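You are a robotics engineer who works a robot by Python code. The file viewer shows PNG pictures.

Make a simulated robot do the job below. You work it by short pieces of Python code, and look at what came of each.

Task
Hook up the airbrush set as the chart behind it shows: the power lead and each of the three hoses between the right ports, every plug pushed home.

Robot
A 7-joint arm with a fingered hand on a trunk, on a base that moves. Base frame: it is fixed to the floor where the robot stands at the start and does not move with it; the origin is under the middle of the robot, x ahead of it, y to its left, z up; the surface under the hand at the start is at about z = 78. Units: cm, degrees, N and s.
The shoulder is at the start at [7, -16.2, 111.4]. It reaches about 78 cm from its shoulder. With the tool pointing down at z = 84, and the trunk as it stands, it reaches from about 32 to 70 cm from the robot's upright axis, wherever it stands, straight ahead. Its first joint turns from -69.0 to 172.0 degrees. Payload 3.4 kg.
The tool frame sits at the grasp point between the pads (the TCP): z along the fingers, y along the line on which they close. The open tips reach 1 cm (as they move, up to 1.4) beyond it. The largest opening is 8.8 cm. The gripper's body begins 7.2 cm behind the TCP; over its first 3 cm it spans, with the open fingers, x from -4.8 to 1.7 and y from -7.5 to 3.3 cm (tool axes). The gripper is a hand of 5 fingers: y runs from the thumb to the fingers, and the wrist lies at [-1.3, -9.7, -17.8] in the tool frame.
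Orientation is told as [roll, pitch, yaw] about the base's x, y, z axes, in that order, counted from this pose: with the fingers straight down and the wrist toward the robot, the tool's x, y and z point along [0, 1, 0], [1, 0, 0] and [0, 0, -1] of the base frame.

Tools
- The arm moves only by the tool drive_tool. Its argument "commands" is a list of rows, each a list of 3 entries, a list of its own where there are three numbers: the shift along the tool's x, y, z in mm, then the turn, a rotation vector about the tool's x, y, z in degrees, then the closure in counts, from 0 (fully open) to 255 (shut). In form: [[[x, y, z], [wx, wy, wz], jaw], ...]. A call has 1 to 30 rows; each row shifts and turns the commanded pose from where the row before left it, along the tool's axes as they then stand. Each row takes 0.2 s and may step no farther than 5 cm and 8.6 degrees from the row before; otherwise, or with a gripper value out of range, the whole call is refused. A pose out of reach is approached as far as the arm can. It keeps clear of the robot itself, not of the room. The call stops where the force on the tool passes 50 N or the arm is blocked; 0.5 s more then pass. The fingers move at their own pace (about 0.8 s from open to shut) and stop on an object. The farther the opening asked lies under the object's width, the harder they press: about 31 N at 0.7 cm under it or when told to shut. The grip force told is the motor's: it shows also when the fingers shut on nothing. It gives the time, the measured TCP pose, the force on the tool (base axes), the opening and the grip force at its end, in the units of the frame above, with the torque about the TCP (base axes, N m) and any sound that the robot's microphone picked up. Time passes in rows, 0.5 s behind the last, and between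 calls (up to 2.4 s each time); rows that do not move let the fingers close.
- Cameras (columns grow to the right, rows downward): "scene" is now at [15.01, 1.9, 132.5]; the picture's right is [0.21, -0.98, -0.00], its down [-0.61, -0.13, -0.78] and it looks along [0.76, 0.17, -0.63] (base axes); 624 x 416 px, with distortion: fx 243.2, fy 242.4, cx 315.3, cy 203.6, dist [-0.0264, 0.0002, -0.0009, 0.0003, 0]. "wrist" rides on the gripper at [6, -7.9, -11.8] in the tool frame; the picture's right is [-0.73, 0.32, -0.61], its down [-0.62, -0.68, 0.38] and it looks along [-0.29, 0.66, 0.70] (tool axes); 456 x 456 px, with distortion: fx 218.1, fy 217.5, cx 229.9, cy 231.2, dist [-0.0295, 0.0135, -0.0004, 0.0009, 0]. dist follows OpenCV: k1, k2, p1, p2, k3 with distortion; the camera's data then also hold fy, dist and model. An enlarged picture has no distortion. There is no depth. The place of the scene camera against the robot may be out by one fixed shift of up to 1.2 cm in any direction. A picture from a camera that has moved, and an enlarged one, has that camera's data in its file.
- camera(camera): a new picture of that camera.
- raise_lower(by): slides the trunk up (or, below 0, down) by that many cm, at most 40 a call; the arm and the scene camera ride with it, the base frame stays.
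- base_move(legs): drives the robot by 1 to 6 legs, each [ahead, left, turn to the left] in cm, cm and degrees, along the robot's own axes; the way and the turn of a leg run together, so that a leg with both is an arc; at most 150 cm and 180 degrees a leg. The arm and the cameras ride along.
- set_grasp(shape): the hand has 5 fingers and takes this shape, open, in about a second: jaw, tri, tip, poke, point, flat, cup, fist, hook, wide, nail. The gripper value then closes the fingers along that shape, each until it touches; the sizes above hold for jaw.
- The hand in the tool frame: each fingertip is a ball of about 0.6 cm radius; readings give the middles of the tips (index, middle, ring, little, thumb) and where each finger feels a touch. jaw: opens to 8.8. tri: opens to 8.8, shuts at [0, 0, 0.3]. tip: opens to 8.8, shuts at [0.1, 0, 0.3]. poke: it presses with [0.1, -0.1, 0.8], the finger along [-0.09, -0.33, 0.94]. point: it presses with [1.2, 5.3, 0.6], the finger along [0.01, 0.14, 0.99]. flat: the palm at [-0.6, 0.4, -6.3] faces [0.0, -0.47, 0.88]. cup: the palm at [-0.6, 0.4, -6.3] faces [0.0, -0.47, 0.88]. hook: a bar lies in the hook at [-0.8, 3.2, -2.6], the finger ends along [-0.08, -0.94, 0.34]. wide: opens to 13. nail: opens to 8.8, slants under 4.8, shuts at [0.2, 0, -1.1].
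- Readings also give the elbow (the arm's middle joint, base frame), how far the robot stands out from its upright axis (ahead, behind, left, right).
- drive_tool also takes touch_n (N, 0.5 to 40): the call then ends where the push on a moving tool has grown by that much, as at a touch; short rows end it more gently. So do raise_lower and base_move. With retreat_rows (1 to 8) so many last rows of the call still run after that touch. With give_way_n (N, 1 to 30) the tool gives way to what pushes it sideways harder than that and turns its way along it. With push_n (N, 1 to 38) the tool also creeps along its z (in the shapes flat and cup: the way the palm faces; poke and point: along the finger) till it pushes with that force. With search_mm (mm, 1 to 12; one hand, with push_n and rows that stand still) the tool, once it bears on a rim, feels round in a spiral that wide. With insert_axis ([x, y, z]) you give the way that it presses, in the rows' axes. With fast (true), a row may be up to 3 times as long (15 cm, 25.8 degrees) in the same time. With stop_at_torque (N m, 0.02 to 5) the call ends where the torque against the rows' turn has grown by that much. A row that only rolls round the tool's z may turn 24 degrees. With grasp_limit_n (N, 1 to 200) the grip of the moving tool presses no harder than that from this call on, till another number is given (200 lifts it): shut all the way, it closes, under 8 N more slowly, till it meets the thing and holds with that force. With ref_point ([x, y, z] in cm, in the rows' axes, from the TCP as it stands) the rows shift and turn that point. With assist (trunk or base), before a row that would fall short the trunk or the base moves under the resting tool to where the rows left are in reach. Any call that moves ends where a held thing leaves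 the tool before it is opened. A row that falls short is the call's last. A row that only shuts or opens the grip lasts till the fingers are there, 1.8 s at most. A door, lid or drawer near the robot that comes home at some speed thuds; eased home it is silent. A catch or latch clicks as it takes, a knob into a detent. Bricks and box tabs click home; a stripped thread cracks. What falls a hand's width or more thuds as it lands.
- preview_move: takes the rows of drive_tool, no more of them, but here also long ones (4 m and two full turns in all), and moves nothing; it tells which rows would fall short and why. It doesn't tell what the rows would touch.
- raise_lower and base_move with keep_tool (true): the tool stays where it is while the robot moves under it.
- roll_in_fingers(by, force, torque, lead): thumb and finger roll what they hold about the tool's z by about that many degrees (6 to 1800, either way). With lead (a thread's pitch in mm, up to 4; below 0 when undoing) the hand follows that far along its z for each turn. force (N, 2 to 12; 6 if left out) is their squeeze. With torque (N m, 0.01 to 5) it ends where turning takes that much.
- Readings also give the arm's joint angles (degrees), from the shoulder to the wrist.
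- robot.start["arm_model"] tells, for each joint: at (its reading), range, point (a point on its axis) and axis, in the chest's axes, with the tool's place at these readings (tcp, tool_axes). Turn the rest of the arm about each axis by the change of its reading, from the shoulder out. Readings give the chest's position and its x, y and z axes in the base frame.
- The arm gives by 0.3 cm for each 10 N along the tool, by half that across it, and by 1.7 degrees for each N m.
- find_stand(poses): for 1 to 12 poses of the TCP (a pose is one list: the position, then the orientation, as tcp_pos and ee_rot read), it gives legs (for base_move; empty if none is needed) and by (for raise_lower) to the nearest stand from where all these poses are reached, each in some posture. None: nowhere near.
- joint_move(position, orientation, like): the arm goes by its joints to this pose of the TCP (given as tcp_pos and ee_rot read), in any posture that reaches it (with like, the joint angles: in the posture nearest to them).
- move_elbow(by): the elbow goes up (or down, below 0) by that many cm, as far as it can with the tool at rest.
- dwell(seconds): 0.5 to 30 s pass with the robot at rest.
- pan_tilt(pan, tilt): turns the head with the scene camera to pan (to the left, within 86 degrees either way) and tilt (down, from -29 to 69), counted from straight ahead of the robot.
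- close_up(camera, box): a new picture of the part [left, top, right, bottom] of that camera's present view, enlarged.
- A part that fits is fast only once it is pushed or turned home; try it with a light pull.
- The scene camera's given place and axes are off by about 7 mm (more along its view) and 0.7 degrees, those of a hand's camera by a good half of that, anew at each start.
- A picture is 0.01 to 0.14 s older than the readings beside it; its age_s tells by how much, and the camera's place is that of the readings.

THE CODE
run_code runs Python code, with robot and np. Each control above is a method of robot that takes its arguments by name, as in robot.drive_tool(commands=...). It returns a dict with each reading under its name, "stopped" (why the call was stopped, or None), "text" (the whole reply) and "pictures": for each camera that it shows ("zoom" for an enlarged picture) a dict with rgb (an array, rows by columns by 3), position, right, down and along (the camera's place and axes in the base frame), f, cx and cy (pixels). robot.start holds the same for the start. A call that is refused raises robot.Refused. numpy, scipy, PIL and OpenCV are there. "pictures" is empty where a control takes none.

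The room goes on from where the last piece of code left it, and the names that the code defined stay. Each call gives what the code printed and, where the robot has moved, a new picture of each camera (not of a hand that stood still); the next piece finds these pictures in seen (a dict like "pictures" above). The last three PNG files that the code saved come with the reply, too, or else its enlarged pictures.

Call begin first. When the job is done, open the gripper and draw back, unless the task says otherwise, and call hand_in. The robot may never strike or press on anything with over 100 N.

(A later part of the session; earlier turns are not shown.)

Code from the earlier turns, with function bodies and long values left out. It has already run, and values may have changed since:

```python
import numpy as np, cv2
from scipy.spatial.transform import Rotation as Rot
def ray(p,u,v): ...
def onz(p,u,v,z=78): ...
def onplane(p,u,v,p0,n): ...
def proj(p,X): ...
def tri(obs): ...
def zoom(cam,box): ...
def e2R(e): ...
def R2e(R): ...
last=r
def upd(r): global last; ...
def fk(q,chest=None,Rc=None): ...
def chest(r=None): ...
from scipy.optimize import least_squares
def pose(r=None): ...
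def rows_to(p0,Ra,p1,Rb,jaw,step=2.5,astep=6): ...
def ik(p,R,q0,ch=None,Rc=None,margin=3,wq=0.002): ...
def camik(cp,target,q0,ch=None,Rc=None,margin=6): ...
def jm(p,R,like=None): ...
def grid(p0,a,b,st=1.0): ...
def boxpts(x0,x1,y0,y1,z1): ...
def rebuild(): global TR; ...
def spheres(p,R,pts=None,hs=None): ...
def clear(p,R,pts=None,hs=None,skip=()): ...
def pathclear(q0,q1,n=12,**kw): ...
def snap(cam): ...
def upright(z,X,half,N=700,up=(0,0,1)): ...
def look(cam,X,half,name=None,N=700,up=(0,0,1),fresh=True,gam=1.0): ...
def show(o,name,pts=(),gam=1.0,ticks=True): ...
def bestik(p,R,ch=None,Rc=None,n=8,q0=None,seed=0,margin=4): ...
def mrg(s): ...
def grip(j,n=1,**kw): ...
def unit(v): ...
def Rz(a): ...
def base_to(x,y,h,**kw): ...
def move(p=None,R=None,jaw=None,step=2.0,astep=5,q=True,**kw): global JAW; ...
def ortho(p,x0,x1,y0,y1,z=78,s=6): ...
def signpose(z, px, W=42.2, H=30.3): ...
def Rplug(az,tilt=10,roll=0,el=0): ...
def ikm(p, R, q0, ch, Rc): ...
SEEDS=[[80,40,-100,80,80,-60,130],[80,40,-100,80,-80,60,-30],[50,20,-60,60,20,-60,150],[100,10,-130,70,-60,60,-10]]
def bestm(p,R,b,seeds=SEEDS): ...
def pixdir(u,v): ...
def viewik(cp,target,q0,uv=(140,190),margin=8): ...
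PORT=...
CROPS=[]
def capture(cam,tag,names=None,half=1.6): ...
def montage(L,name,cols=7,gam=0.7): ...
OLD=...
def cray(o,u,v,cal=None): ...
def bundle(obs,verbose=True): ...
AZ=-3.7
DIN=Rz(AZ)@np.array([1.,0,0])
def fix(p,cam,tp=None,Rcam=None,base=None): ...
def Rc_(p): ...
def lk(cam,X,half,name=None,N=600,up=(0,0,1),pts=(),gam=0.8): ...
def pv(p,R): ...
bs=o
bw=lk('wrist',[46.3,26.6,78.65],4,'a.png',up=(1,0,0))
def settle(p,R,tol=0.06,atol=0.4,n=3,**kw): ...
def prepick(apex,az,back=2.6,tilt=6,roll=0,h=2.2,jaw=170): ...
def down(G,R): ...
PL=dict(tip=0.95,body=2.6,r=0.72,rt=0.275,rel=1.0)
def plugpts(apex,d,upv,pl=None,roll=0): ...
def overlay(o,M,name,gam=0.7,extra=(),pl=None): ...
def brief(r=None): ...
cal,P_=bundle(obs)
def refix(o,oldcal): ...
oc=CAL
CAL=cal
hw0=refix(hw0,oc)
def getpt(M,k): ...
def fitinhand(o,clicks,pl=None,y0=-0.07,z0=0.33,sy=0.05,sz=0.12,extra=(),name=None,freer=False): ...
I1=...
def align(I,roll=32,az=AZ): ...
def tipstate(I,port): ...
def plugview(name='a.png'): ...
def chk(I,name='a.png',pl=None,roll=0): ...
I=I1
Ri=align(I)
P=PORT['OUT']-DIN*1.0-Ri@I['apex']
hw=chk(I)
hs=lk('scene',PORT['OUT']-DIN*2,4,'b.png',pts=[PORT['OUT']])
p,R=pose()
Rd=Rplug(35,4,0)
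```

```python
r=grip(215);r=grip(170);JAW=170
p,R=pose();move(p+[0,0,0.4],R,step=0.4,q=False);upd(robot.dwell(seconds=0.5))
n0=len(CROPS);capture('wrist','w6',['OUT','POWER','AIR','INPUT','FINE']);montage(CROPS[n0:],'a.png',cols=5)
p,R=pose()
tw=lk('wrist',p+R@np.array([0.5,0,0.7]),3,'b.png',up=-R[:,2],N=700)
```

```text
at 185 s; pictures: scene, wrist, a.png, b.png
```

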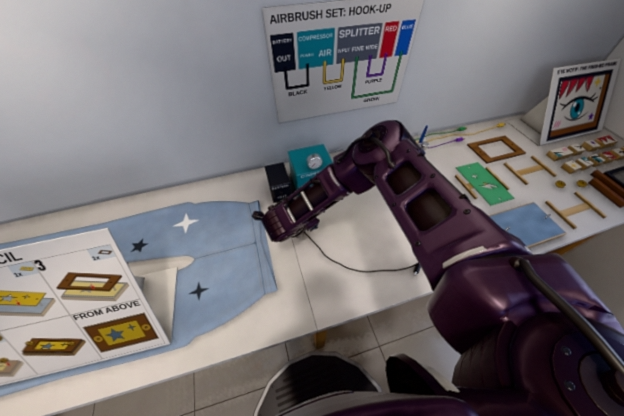

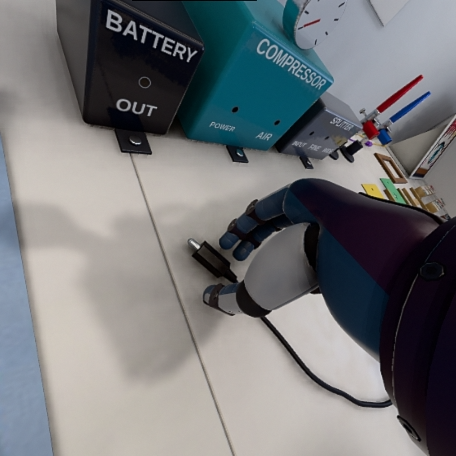

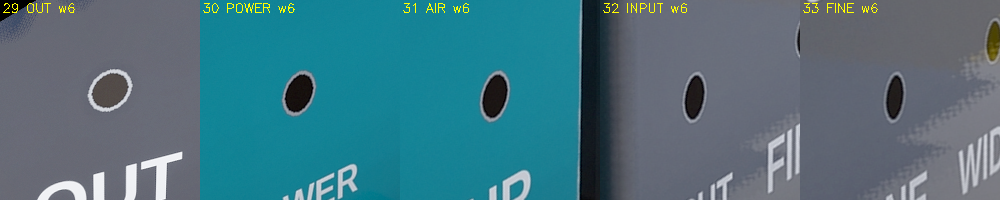

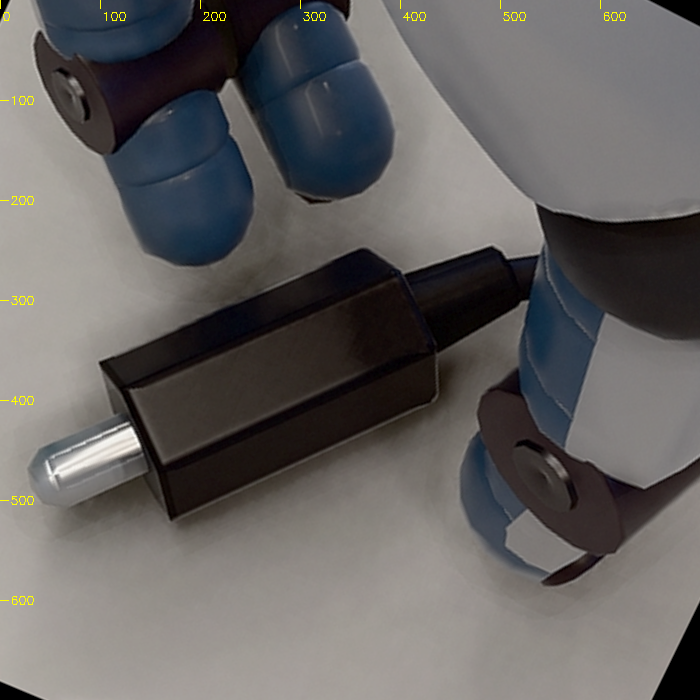

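```python
for o,uv in zip(CROPS[n0:],[(110,90.5),(99,93),(94.5,96.5),(94.5,97),(95,97)]): o['uv']=uv
obs=[(o,o['name'],o['uv'],1) for o in CROPS]+[(o,n,uv,0.3) for o,n,uv in OLD]
cal,P_=bundle(obs,False);print(cal,P_)
oc=CAL;CAL=cal;PORT.update({k:v.copy() for k,v in P_.items()});PORT['BLUE'][2]=PORT['RED'][2];tw=refix(tw,oc)
def fittable(o,clicks,az0,pl=None,roll0=0,z0=78.72,sz=0.06,name=None):
    pl=pl or PL
    k0=list(clicks)[0];X0=onz(o,*clicks[k0],z0)
    def mk(v):
        d=Rz(v[3])@np.array([np.cos(np.radians(v[4])),0,np.sin(np.radians(v[4]))]);C=v[:3]
        return plugpts(C+d*(pl['body']/2+pl['tip']),d,np.array([0,0,1.]),pl,v[5])
    def f(v):
        M=mk(v);return np.r_[np.concatenate([(proj(o,getpt(M,k))-np.array(uv))/2.5 for k,uv in clicks.items()]),(v[2]-z0)/sz,v[4]/2,(v[5]-roll0)/30]
    s=least_squares(f,[*X0,az0,0,roll0]);M=mk(s.x)
    print('centre',s.x[:3],'az,el,roll',s.x[3:],'res',np.abs(s.fun).max().round(1))
    if name: overlay(o,M,name,pl=pl)
    return s.x[:3],s.x[3]
C,az=fittable(tw,dict(f2=(99,361),f1=(127,388),f0=(163,467),f5=(173,519),b2=(365,247),b1=(403,272),b0=(437,346),b5=(436,399)),40,roll0=30,name='a.png')
```

```text
{'wp': array([-0.3 , -0.51, -0.2 ]), 'ww': array([ 0.24,  0.28, -0.64]), 'sp': array([-0.27, -0.09,  0.08]), 'sw': array([-0.31, -0.13,  0.73])} {'OUT': array([81.24, 18.41, 82.6 ]), 'POWER': array([80.74, 10.09, 82.6 ]), 'AIR': array([80.34,  3.67, 82.61]), 'INPUT': array([79.85, -4.06, 82.62]), 'FINE': array([79.58, -8.55, 82.62]), 'WIDE': array([ 79.23, -13.03,  82.68]), 'RED': array([ 78.66, -22.03,  85.65]), 'BLUE': array([ 77.97, -31.18,  85.99])}
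centre [69.11 16.6  78.64] az,el,roll [31.59  3.35 29.87] res 1.7
at 185 s; pictures: a.png
```

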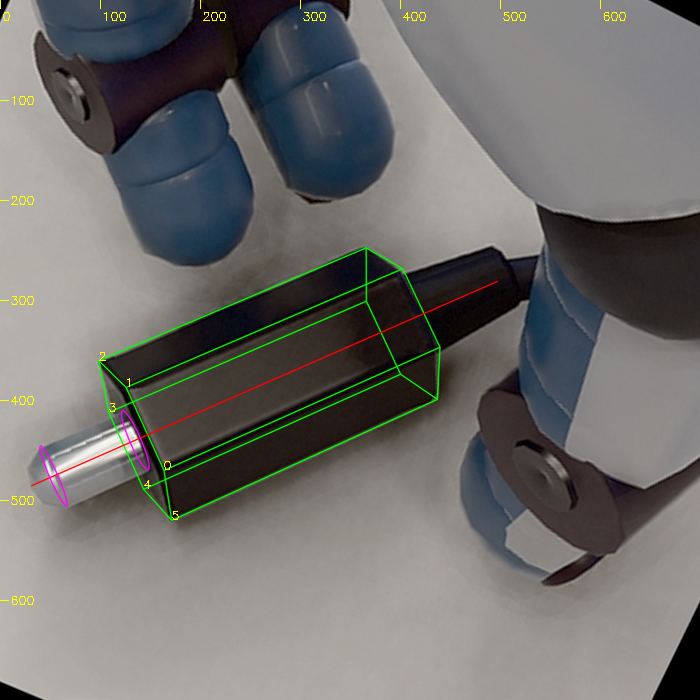

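```python
def pick(C,az,off=0.03,tilt=6,h=0.7,force=18,roll=0,jaw=170):
    global JAW
    d=Rz(az)@np.array([1.,0,0]);R=Rplug(az,tilt,roll);G=np.array(C,float)-d*off+R[:,1]*0.07;G[2]=79.05
    move(G+[0,0,h],R,jaw=jaw,step=0.7,astep=3,q=False,touch_n=5);upd(robot.dwell(seconds=0.5));settle(G+[0,0,h],R,tol=0.08,touch_n=5)
    r=move(G+[0,0,-0.4],R,step=0.08,q=False,touch_n=2.5)
    r=upd(robot.dwell(seconds=0.5));p,_=pose();print('down err (along,left,up)',Rz(-az)@(p-G),r['mean force'],r.get('touch'))
    return G,R
def close(force=18):
    global JAW
    r=grip(255,grasp_limit_n=6);JAW=255
    r=grip(255,n=3,grasp_limit_n=force)
    print('w',r['grip_width'],'ff',r['finger_force'],r.get('touch'),r['contact_force'])
G,R=pick(C,az)
close()
hw=plugview('a.png')
```

```text
settled err [ 0.09 -0.07 -0.13] [-0.14  0.03  0.61]
   err [-0.01 -0.01  0.44] 0.2 stopped in row 10: the force on the tool changed by as much as was asked; the commanded pose now lies on the row's line, as far along as the tool got
down err (along,left,up) [-0.01  0.01  0.05] [-0.12, 0.16, 3.15] [None, [-1.09, 1.89, 0.99], None, None, None]
w 0.81 ff 4.8 [[0.68, 0.58, 0.69], [-0.72, 0.68, 0.38], None, None, [-0.07, -0.74, 0.48]] [-0.1, -0.2, 2.3]
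at 195 s; pictures: scene, wrist, a.png
```

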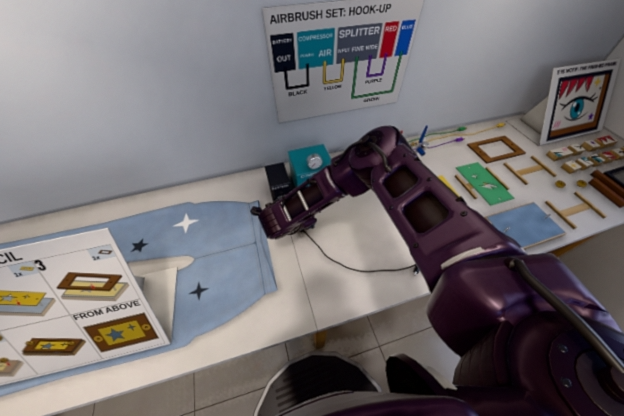

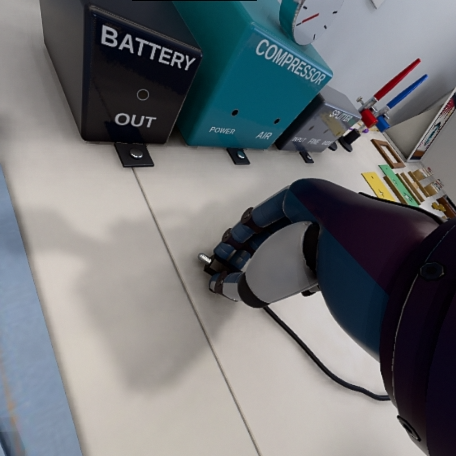

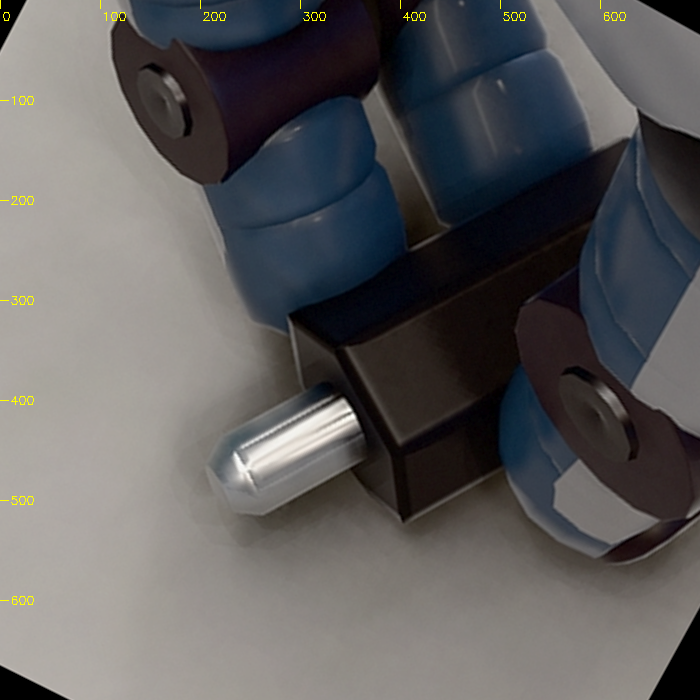

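```python
r=upd(robot.dwell(seconds=1));print(r['text'])
r=grip(255,n=4,grasp_limit_n=18);print(r['grip_width'],r['finger_force'],r['fingertips'],r.get('touch'))
fitinhand(hw,dict(f2=(289,314),f1=(339,346),f0=(398,448),f5=(402,521)),name='a.png')
```

```text
clock: 195.9
tcp_pos: [69.12, 16.47, 79.19]
ee_rot: [5.9, 0.0, -58.5]
contact_force: [0.6, -0.3, 2.9]
mean force: [-0.14, 0.34, 2.91]
wrist_torque: [0.0, -0.01, -0.01]
grip_width: 0.78
finger_force: 4.4
shape: tri
fingertips: [[0.82, 0.99, 0.37], [-0.75, 1.13, 0.32], [-2.1, -0.53, -5.02], [-3.11, -0.59, -5.39], [-0.07, -1.21, 0.27]]
touch: [[0.71, 0.62, 0.6], [-0.71, 0.69, 0.4], -, -, [-0.14, -0.81, 0.52]]
joint angles: [79.1, 17.1, -128.2, 86.2, 49.7, -75.8, 152.0]
elbow: [54.49, 5.29, 114.5]
trunk travel left (down, up): [-70.5, 23.5]
robot x, y, heading: [17.76, 27.98, 0.4]
stands out: [54.1, 26.1, 26.1, 30.7]
chest position: [17.86, 27.9, 121.78]
chest axes: [[1.0, 0.0065, -0.0007], [-0.0065, 1.0, 0.0011], [0.0007, -0.001, 1.0]]
head pan, tilt: [-20.1, 52.0]
0.78 4.8 [[0.82, 0.99, 0.37], [-0.75, 1.13, 0.32], [-2.1, -0.53, -5.02], [-3.11, -0.59, -5.39], [-0.07, -1.21, 0.27]] [[0.76, 0.6, 0.66], [-0.74, 0.7, 0.37], None, None, [-0.06, -0.77, 0.59]]
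F [ 1.16 -0.22  0.73] yaw,pitch [-3.3   3.03] +- [1.  1.3] roll 30.8 r,body [0.74 2.6 ] c [-0.16  0.67] res 2.9
at 197 s; pictures: scene, wrist, a.png
```

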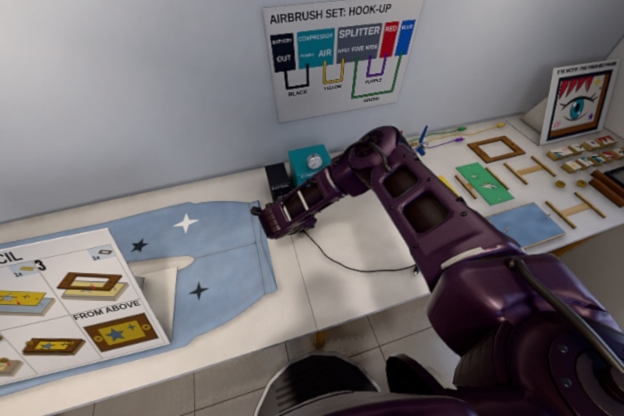

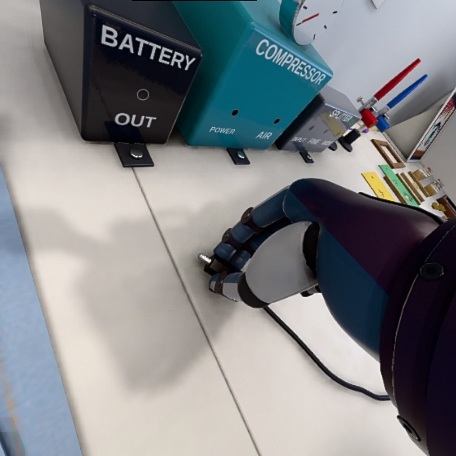

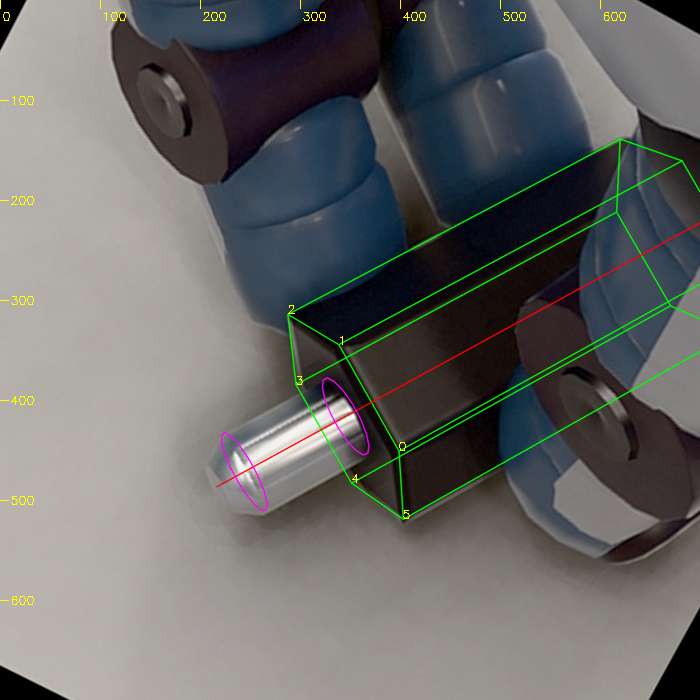

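```python
def fitsize():
    cl=[(bs,dict(f2=(158,273),f1=(154,333),b2=(348,287),b1=(345,347),f3=(159,261),b3=(349,274),f0=(151,366),b0=(340,379)),1.5),(bw,dict(f3=(211,244),f2=(222,251),f1=(217,307),f0=(201,349),b2=(407,289),b0=(388,380)),2)]
    def f(v):
        res=[]
        for i,(o,c,sg) in enumerate(cl):
            pl=dict(PL,r=v[5],body=v[6]);d=Rz(v[3])@np.array([1.,0,0]);C=np.array([v[0]+i*v[7],v[1]+i*v[8],v[2]])
            M=plugpts(C+d*(pl['body']/2+pl['tip']),d,np.array([0,0,1.]),pl,v[4])
            res+=[(proj(o,getpt(M,k))-np.array(uv))/sg for k,uv in c.items()]
        return np.r_[np.concatenate(res),(v[2]-78.62)/0.15,v[7]/0.3,v[8]/0.3]
    s=least_squares(f,[46.1,26.6,78.65,85,0,0.72,2.55,0,0]);print(s.x,s.fun.round(1))
fitsize()
r=grip(215);r=grip(170);JAW=170
G,R=pick(C+[0.0,0.0,0],az,off=0.08,tilt=1.5)
tw=lk('wrist',G+R@np.array([0.5,0,0.5]),3,'b.png',up=-R[:,2],N=700)
```

```text
[46.1  26.64 78.71 85.82 -0.52  0.73  2.53 -0.03 -0.02] [-1.2  2.3 -1.4 -1.4 -0.4  1.5 -1.  -2.2  1.1 -0.9  0.7 -1.1  0.7  1.
  1.5  0.8  0.6  0.5  0.2  0.4  0.  -1.2  0.2 -0.4  0.  -0.1 -1.2  0.9
  0.6 -0.1 -0.1]
settled err [ 0.02 -0.04  0.  ] [ 0.19 -0.12 -0.09]
   err [-0.06 -0.    0.43] 0.2 stopped in row 12: the force on the tool changed by as much as was asked; the commanded pose now lies on the row's line, as far along as the tool got
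down err (along,left,up) [-0.07  0.03  0.02] [0.28, 0.04, 1.47] [None, [-1.05, 1.9, 0.96], None, None, [0.37, -2.44, 1.03]]
at 207 s; pictures: scene, wrist, b.png
```

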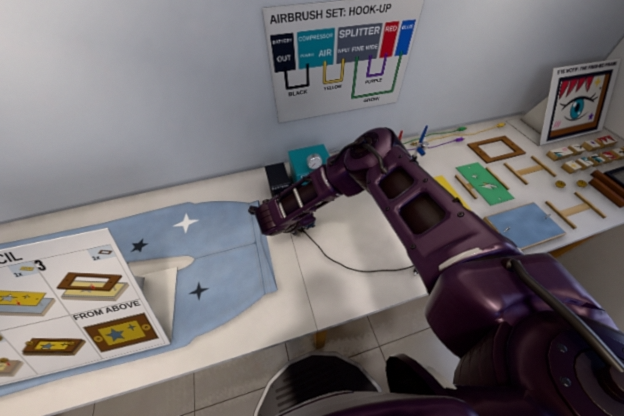

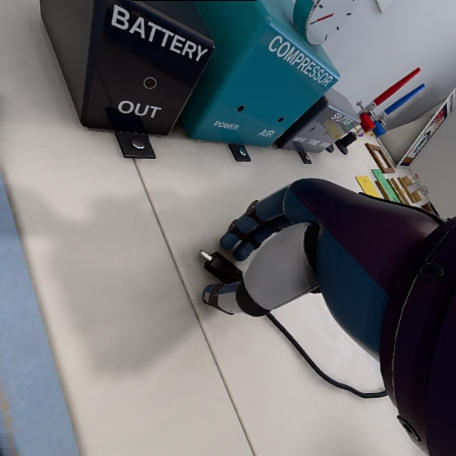

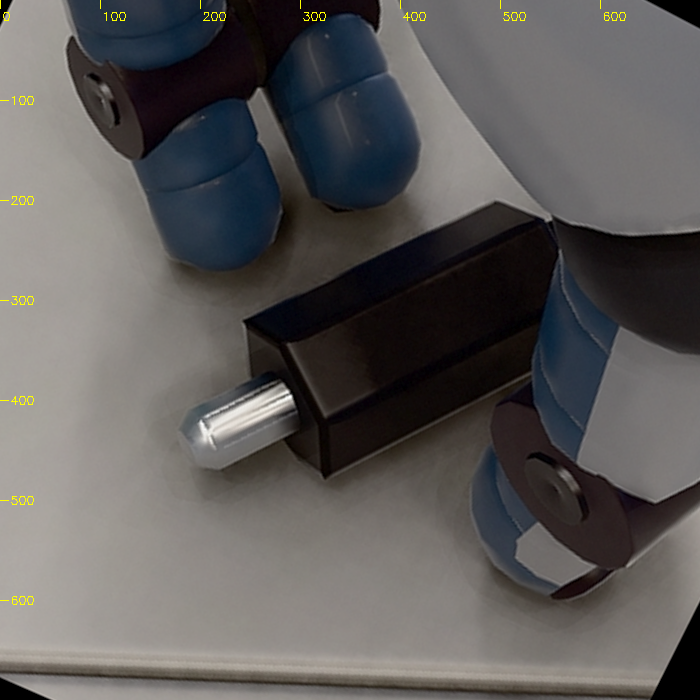

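```python
PL.update(r=0.725,body=2.52)
r=grip(170,n=3,push_n=5);print(r['tcp_pos'],r.get('mean force'),r.get('touch'))
r=grip(255,n=3,grasp_limit_n=6,push_n=4);JAW=255
print(r['tcp_pos'],r['grip_width'],r['finger_force'],r.get('mean force'),r['fingertips'],r.get('touch'))
r=grip(255,n=4,grasp_limit_n=18,push_n=4)
print(r['tcp_pos'],r['grip_width'],r['finger_force'],r.get('mean force'),r['fingertips'],r.get('touch'))
hw=plugview('a.png')
```

```text
[69.01, 16.43, 78.97] [-0.34, -0.18, 2.83] [None, [-1.02, 2.0, 0.88], None, None, [0.34, -2.46, 0.96]]
[68.99, 16.39, 78.83] 2.07 5.7 [0.41, -0.79, 3.34] [[0.67, 1.5, 0.29], [-0.83, 1.41, 0.21], [-1.93, -0.6, -5.29], [-3.12, -0.52, -5.7], [0.12, -0.93, 0.08]] [[0.51, 1.46, 0.76], [-0.75, 0.98, 0.17], None, None, [-0.04, -0.57, 0.37]]
[69.14, 16.39, 78.86] 1.23 17.2 [0.09, -1.35, 4.89] [[0.69, 1.21, 0.29], [-0.77, 1.19, 0.33], [-2.12, -0.4, -5.5], [-3.06, -0.43, -5.85], [0.02, -0.86, 0.16]] [[0.66, 1.05, 0.33], [-0.75, 0.78, 0.06], None, None, [0.08, -0.56, 0.19]]
at 210 s; pictures: scene, wrist, a.png
```

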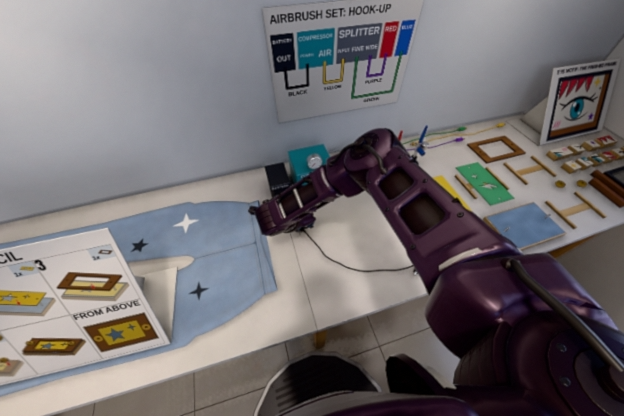

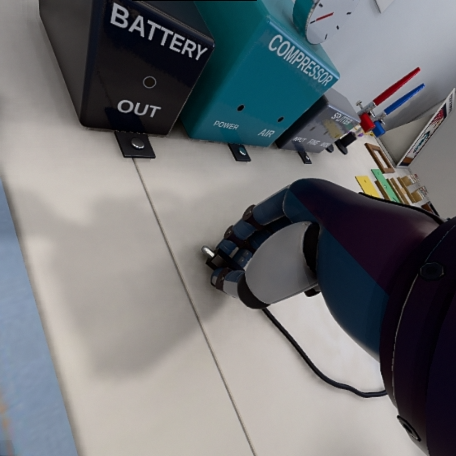

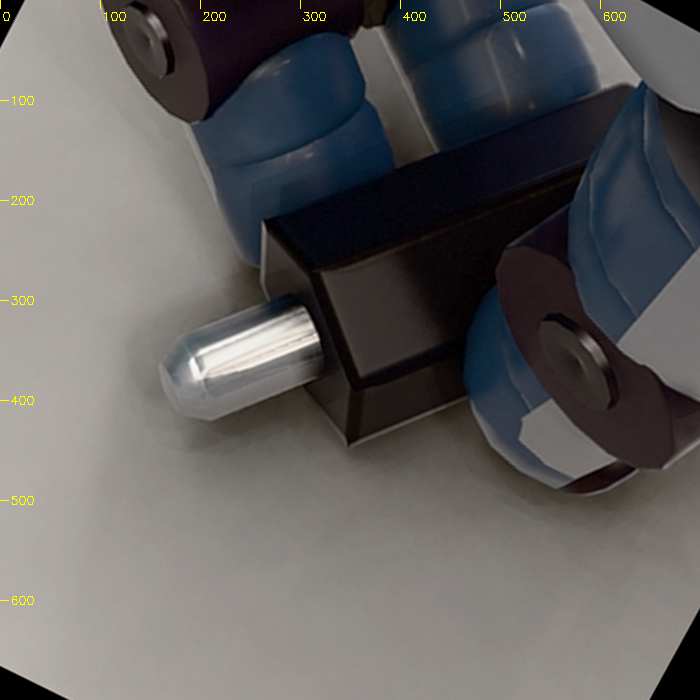

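```python
p,R=pose()
move(p+[0,0,2.5],R,step=0.5,q=False)
print(last['grip_width'],last['finger_force'],last.get('touch'))
Ri=Rplug(AZ,2,28);P=PORT['OUT']-DIN*8
move(P,Ri,step=1,astep=3)
upd(robot.dwell(seconds=1))
hw=plugview('a.png')
hs=lk('scene',pose()[0],3,'b.png')
```

```text
1.2 17.8 [[0.63, 0.91, 0.16], [-0.78, 0.77, 0.17], None, None, [0.1, -0.53, 0.23]]
t 214.9 tcp [73.15, 18.89, 82.84] rot [1.7, 28.2, -93.7] F [0.9, -0.9, -0.5] w 1.18 ff 17.8 stop None
   q [77.4, 21.5, -108.5, 68.1, 80.3, -70.7, 146.8] elb [53.69, 3.26, 114.68] base [17.76, 27.98, 0.4] chz 121.89
    touch : [[0.71, 0.81, 0.2], [-0.74, 0.82, 0.17], None, None, [-0.01, -0.65, 0.2]]
   err [-0.11 -0.04  0.24] 0.4 None
at 216 s; pictures: scene, wrist, a.png, b.png
```

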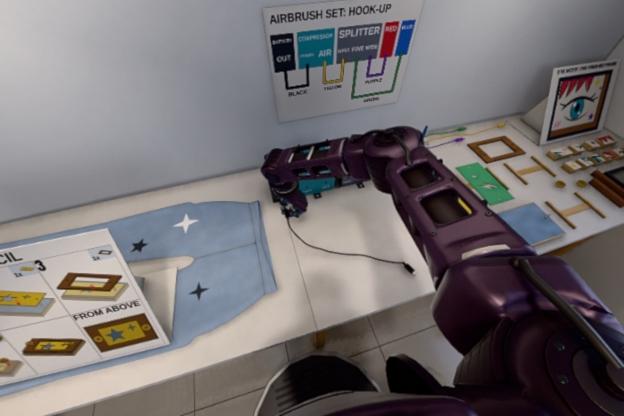

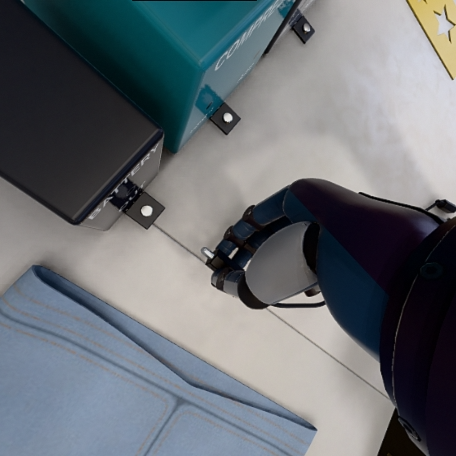

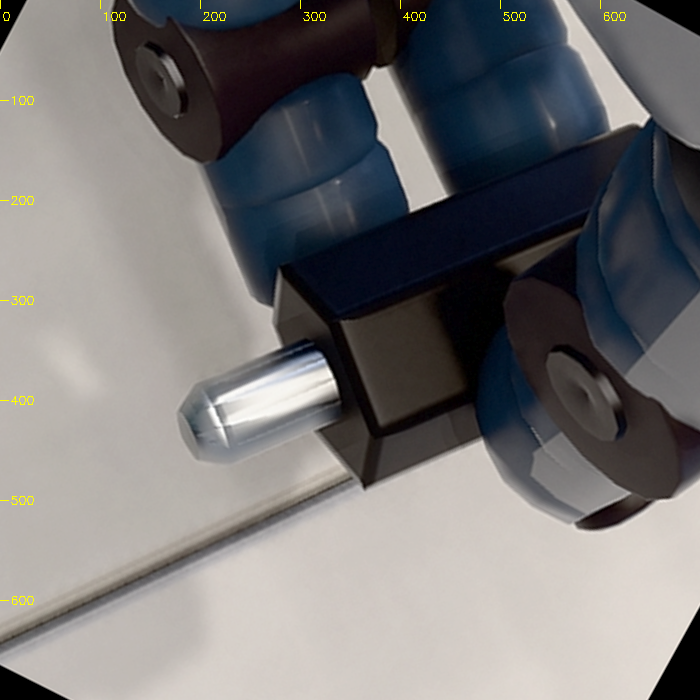

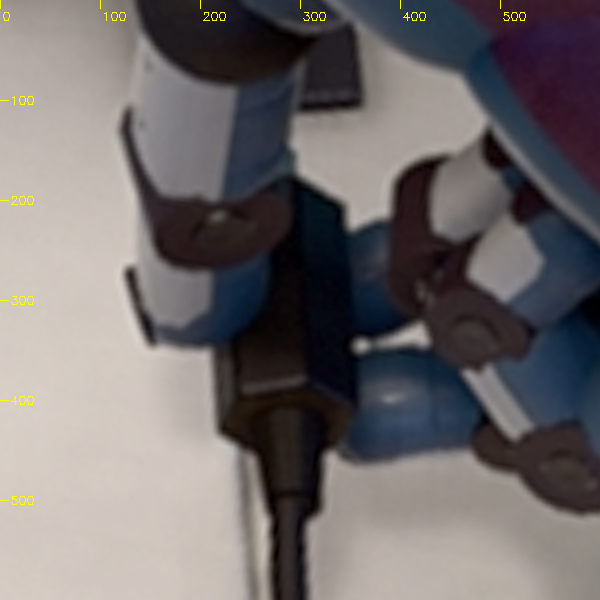

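```python
I=fitinhand(hw,dict(f2=(282,264),f1=(332,321),f0=(375,438),f5=(364,489),f3=(273,324),b2=(634,124),apex=(189,437)),y0=0.08,z0=0.15,sy=0.06,sz=0.12,name='a.png')
p,R=hs['tp'];overlay(hs,plugpts(p+R@I['apex'],R@I['d'],-R[:,2],roll=18),'b.png')
```

```text
F [ 1.24 -0.1   0.42] yaw,pitch [1.4  1.39] +- [0.49 0.66] roll 17.4 r,body [0.73 2.53] c [-0.13  0.39] res 3.6
at 216 s; pictures: a.png, b.png
```

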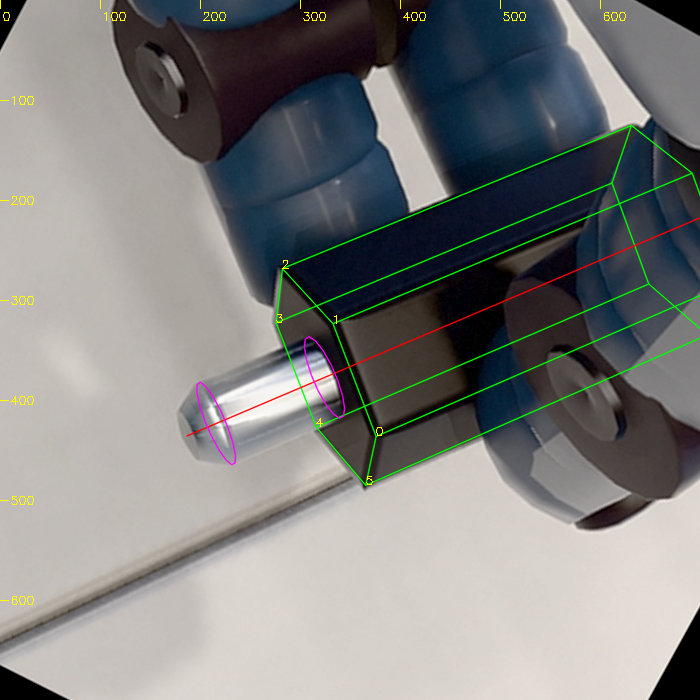

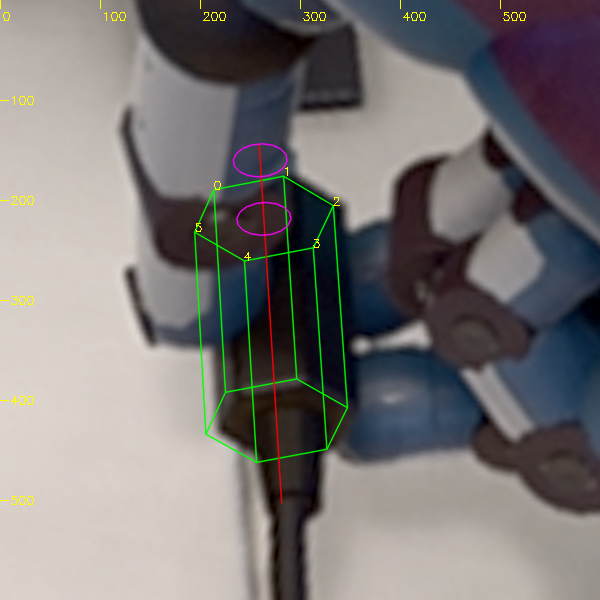

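```python
def circ(o,name,cs,gam=0.7):
    im=np.ascontiguousarray((255*(o['rgb']/255.)**gam).astype(np.uint8))
    for X,r_ in cs:
        u,v=proj(o,X);cv2.circle(im,(int(u),int(v)),int(o['f']*r_/np.linalg.norm(X-o['position'])),(255,0,255),1,cv2.LINE_AA);cv2.drawMarker(im,(int(u),int(v)),(0,255,0),cv2.MARKER_CROSS,10,1)
    o2=dict(o);o2['rgb']=im;show(o2,name)
p,R=tw['tp']
circ(tw,'a.png',[(p+R@np.array(t),0.6) for t in [[0.75,2.08,0.3],[-0.68,2.1,0.3],[0,-2.15,0.2]]])
p,R=hw['tp'];print(last['fingertips'])
circ(hw,'b.png',[(p+R@np.array(last['fingertips'][i]),0.6) for i in (0,1,4)])
circ(hs,'c.png',[(p+R@np.array(last['fingertips'][i]),0.6) for i in (0,1,4)])
```

```text
[[0.69, 1.21, 0.29], [-0.77, 1.19, 0.33], [-2.12, -0.4, -5.5], [-3.06, -0.43, -5.85], [-0.03, -0.84, 0.09]]
at 216 s; pictures: a.png, b.png, c.png
```

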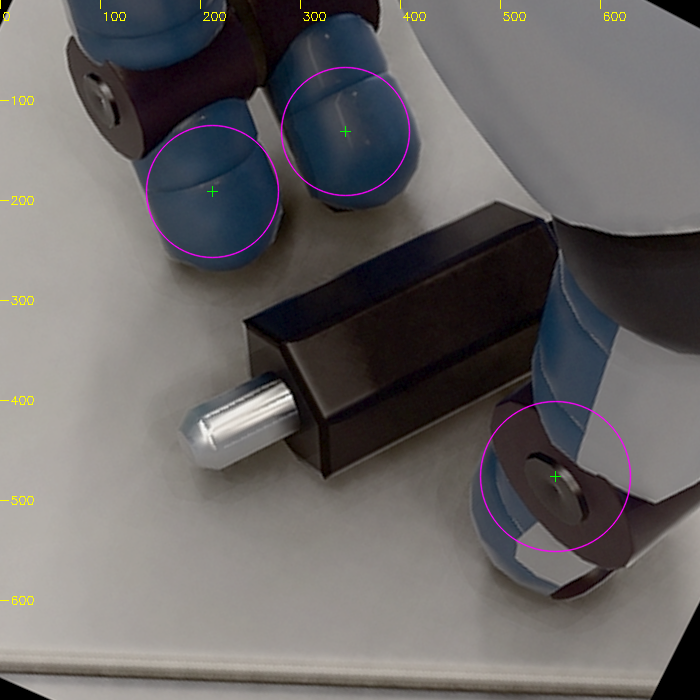

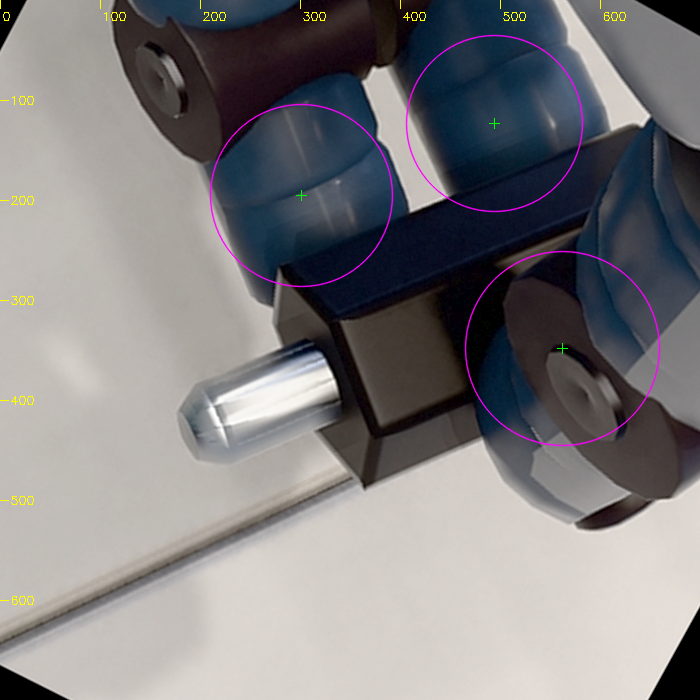

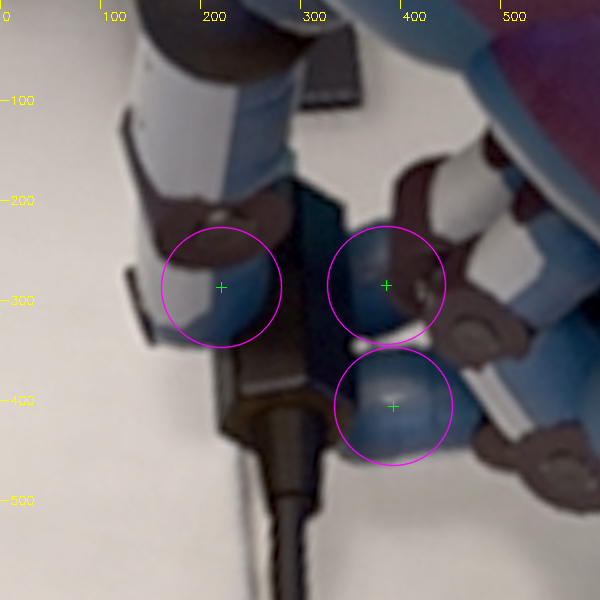

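```python
cl=dict(f2=(282,264),f1=(332,321),f0=(375,438),f5=(364,489),f3=(273,324),b2=(634,124),apex=(189,437))
I=fitinhand(hw,cl,y0=0,z0=0.3,sy=5,sz=5)
I=fitinhand(hw,cl,y0=-0.12,z0=0.28,sy=0.15,sz=0.1)
def lineup(I,port,roll=28,gap=0.6):
    Ri=align(I,roll);P=PORT[port]-DIN*gap-Ri@I['apex']
    p,R=pose()
    if (P-p)@DIN>1.5: move(P-DIN*1.2,Ri,step=1,astep=2,q=False,touch_n=4)
    move(P,Ri,step=0.4,q=False,touch_n=3)
    upd(robot.dwell(seconds=0.5));settle(P,Ri,tol=0.05,n=4,touch_n=3);tipstate(I,port)
    return Ri
Ri=lineup(I,'OUT')
chk(I,'a.png',roll=17)
```

```text
F [ 1.31 -0.24  0.23] yaw,pitch [1.22 0.82] +- [0.49 0.67] roll 17.8 r,body [0.73 2.52] c [-0.27  0.21] res 2.0
F [ 1.3  -0.21  0.27] yaw,pitch [1.28 0.95] +- [0.48 0.66] roll 17.7 r,body [0.73 2.52] c [-0.24  0.25] res 1.8
   err [-0.15  0.06 -0.28] 0.4 None
settled err [0.08 0.16 0.  ] [-0.05 -0.06  0.22]
tip depth,left,up [-0.53  0.17  0.01] F [-0.2  -0.27 -0.06] w 1.15 touch [[0.7, 0.77, 0.25], [-0.87, 0.84, 0.21], [0.03, -0.6, 0.17]]
at 225 s; pictures: scene, wrist, a.png
```

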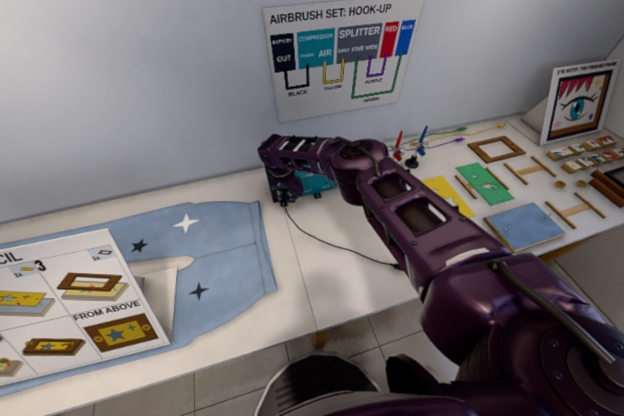

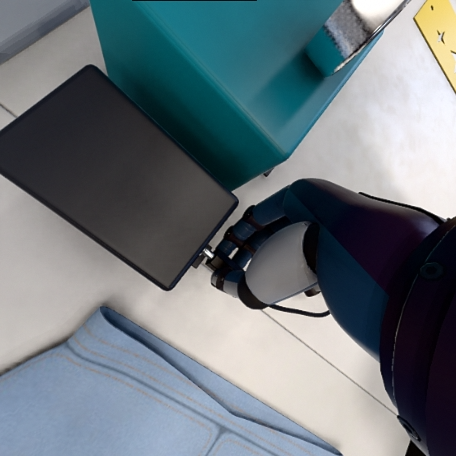

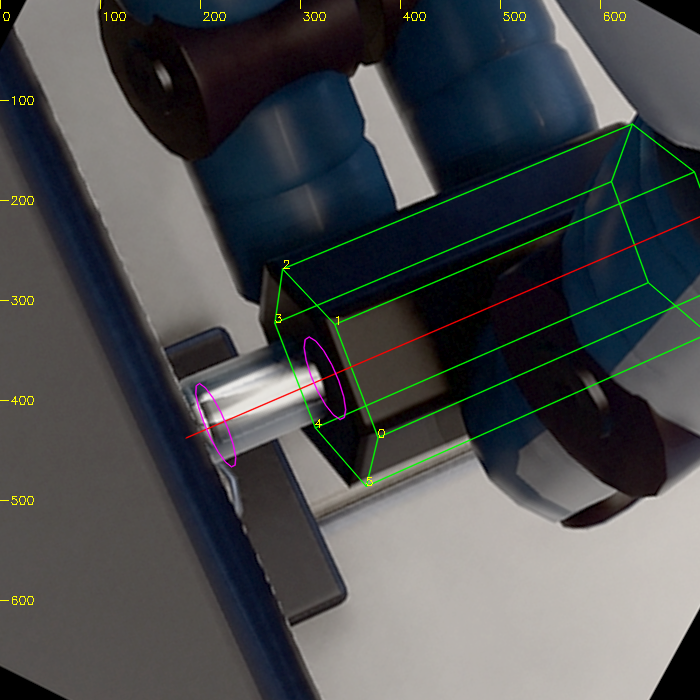

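```python
LEFT=Rz(AZ)@np.array([0,1.,0]);UP=np.array([0,0,1.])
def nudge(d,l=0,u=0,step=0.08,**kw):
    p,R=pose();v=DIN*d+LEFT*l+UP*u;n=int(max(1,min(30,np.ceil(np.linalg.norm(v)/step))))
    r=upd(robot.drive_tool(commands=[[list(map(float,R.T@v*10/n)),[0,0,0],JAW]]*n,**kw))
    if r['stopped']: print(r['stopped'][:70])
    for k in r:
        if k not in robot.start and k not in('mean force','touch') and not k.startswith(('joints allow','stopped in')): print('   ',k,':',r[k])
    return upd(robot.dwell(seconds=0.5))
nudge(0,-0.12,0);tipstate(I,'OUT')
nudge(1.2,touch_n=3);tipstate(I,'OUT')
chk(I,'a.png',roll=17)
hs=lk('scene',PORT['OUT']-DIN*1.5,3,'b.png',pts=[PORT['OUT']])
```

```text
tip depth,left,up [-0.48  0.13 -0.08] F [-0.3   0.04 -0.15] w 1.08 touch [[0.72, 0.84, 0.19], [-0.76, 0.69, 0.23], [0.09, -0.6, 0.33]]
stopped in row 13: the force on the tool changed by as much as was ask
tip depth,left,up [0.06 0.08 0.17] F [-1.47  0.74  0.3 ] w 1.0 touch [[0.66, 0.84, 0.34], [-0.55, 0.72, 0.2], [0.13, -0.58, 0.2]]
at 230 s; pictures: scene, wrist, a.png, b.png
```

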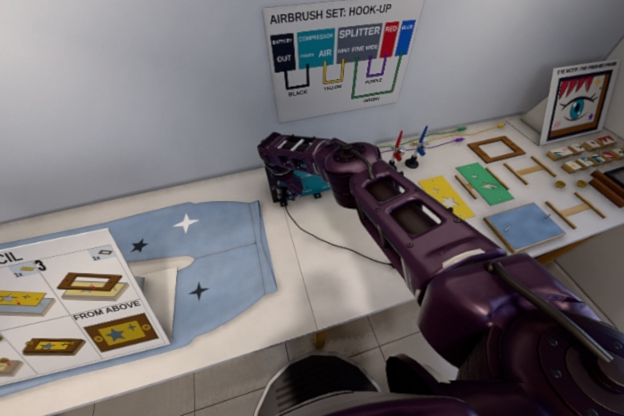

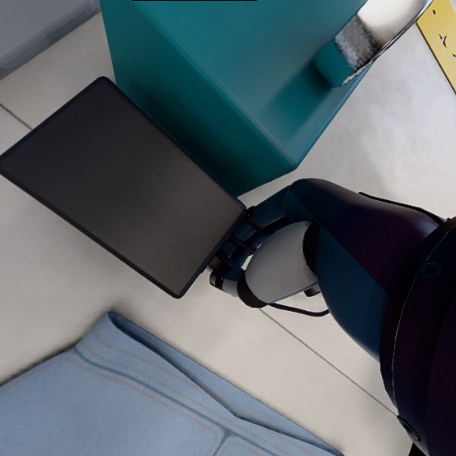

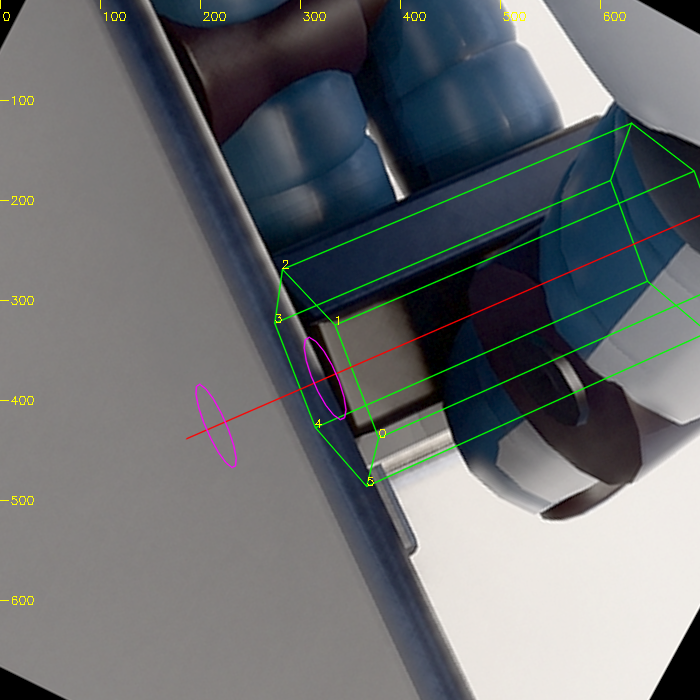

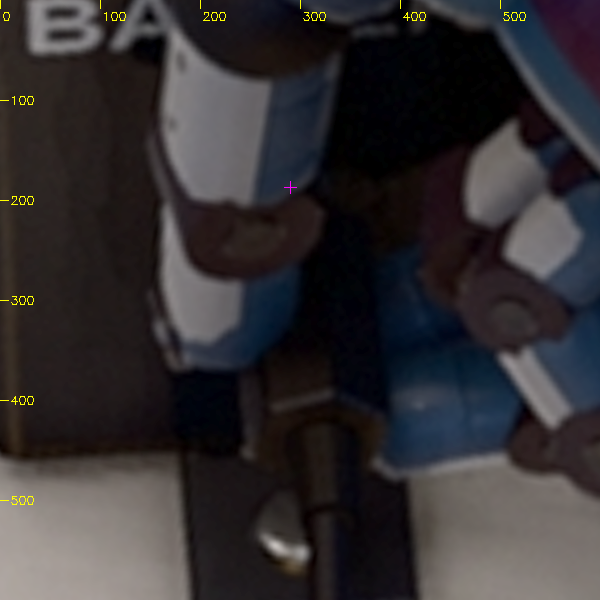

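```python
nudge(0.9,0,-0.08,step=0.06,touch_n=8);tipstate(I,'OUT')
chk(I,'a.png',roll=17)
hs=lk('scene',PORT['OUT']-DIN*1.5,3,'b.png',pts=[PORT['OUT']],gam=0.55)
```

```text
stopped in row 13: the force on the tool changed by as much as was ask
tip depth,left,up [ 0.6   0.03 -0.  ] F [-4.36  0.96  1.38] w 1.02 touch [[0.58, 0.81, 0.31], [-0.68, 0.82, 0.17], [0.03, -0.47, 0.19]]
at 233 s; pictures: scene, wrist, a.png, b.png
```

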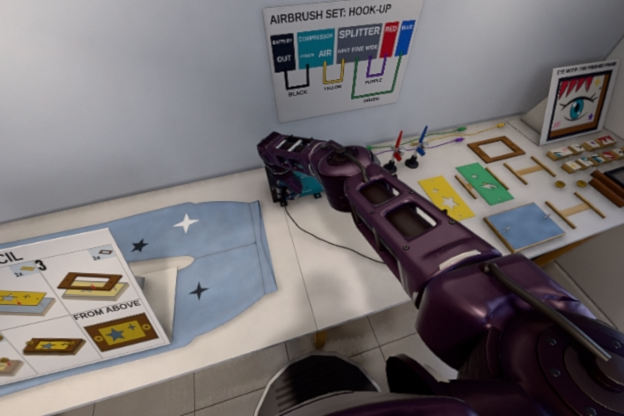

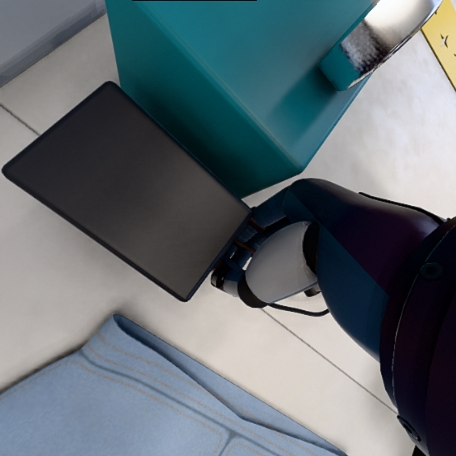

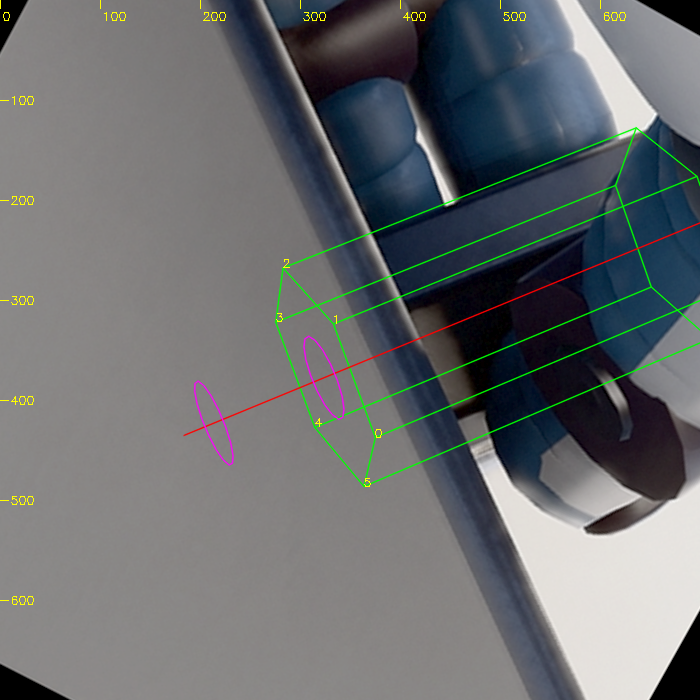

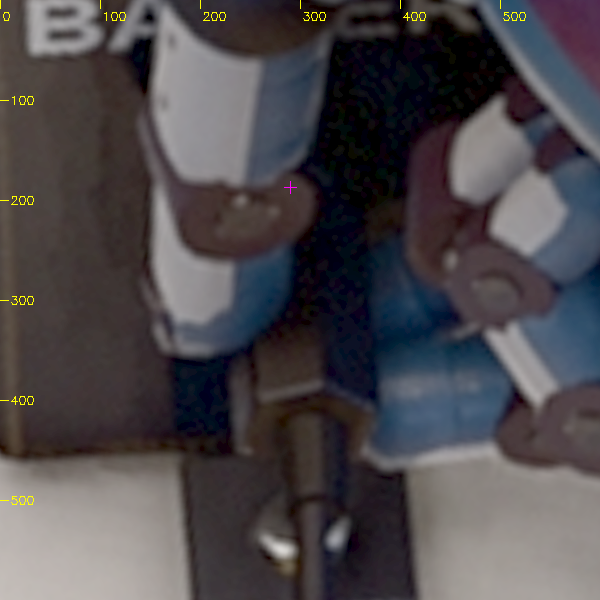

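```python
for dep in (0,0.3,0.6,0.95):
    M=plugpts(PORT['OUT']+DIN*dep,DIN,UP,roll=17+28);print(dep,proj(hs,M['B']),proj(hs,M['E']))
overlay(hs,plugpts(PORT['OUT']+DIN*0.95,DIN,UP,roll=45),'a.png',gam=0.5)
print(last['fingertips'],last['wrist_torque'])
```

```text
0 [312.67 452.19] [319.53 531.7 ]
0.3 [310.64 428.61] [317.46 507.7 ]
0.6 [308.61 405.14] [315.4  483.83]
0.95 [306.27 377.92] [313.01 456.14]
[[0.58, 1.06, 0.33], [-0.71, 1.21, 0.26], [-2.12, -0.4, -5.5], [-3.06, -0.43, -5.85], [0.09, -0.94, 0.09]] [-0.03, -0.02, 0.03]
at 233 s; pictures: a.png
```

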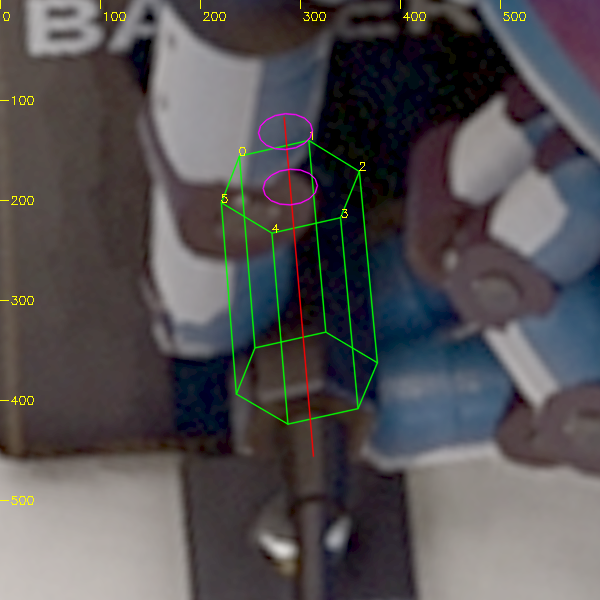

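```python
def push(n,rows=10,**kw):
    p,R=pose()
    r=upd(robot.drive_tool(commands=[[[0,0,0],[0,0,0],JAW]]*rows,push_n=n,insert_axis=list(map(float,R.T@DIN)),**kw))
    if r['stopped']: print(r['stopped'])
    for k in r:
        if k not in robot.start and k not in('mean force','touch') and not k.startswith(('joints allow','stopped in')): print('   ',k,':',r[k])
    return r
push(14);tipstate(I,'OUT')
chk(I,'a.png',roll=17)
hs=lk('scene',PORT['OUT']-DIN*1.5,3,None);overlay(hs,plugpts(PORT['OUT']+DIN*0.95,DIN,UP,roll=45),'b.png',gam=0.5)
```

```text
tip depth,left,up [0.9  0.11 0.04] F [-10.89   0.19   0.71] w 1.06 touch [[0.69, 0.82, 0.22], [-0.65, 0.85, 0.2], [0.01, -0.48, 0.22]]
at 235 s; pictures: scene, wrist, a.png, b.png
```

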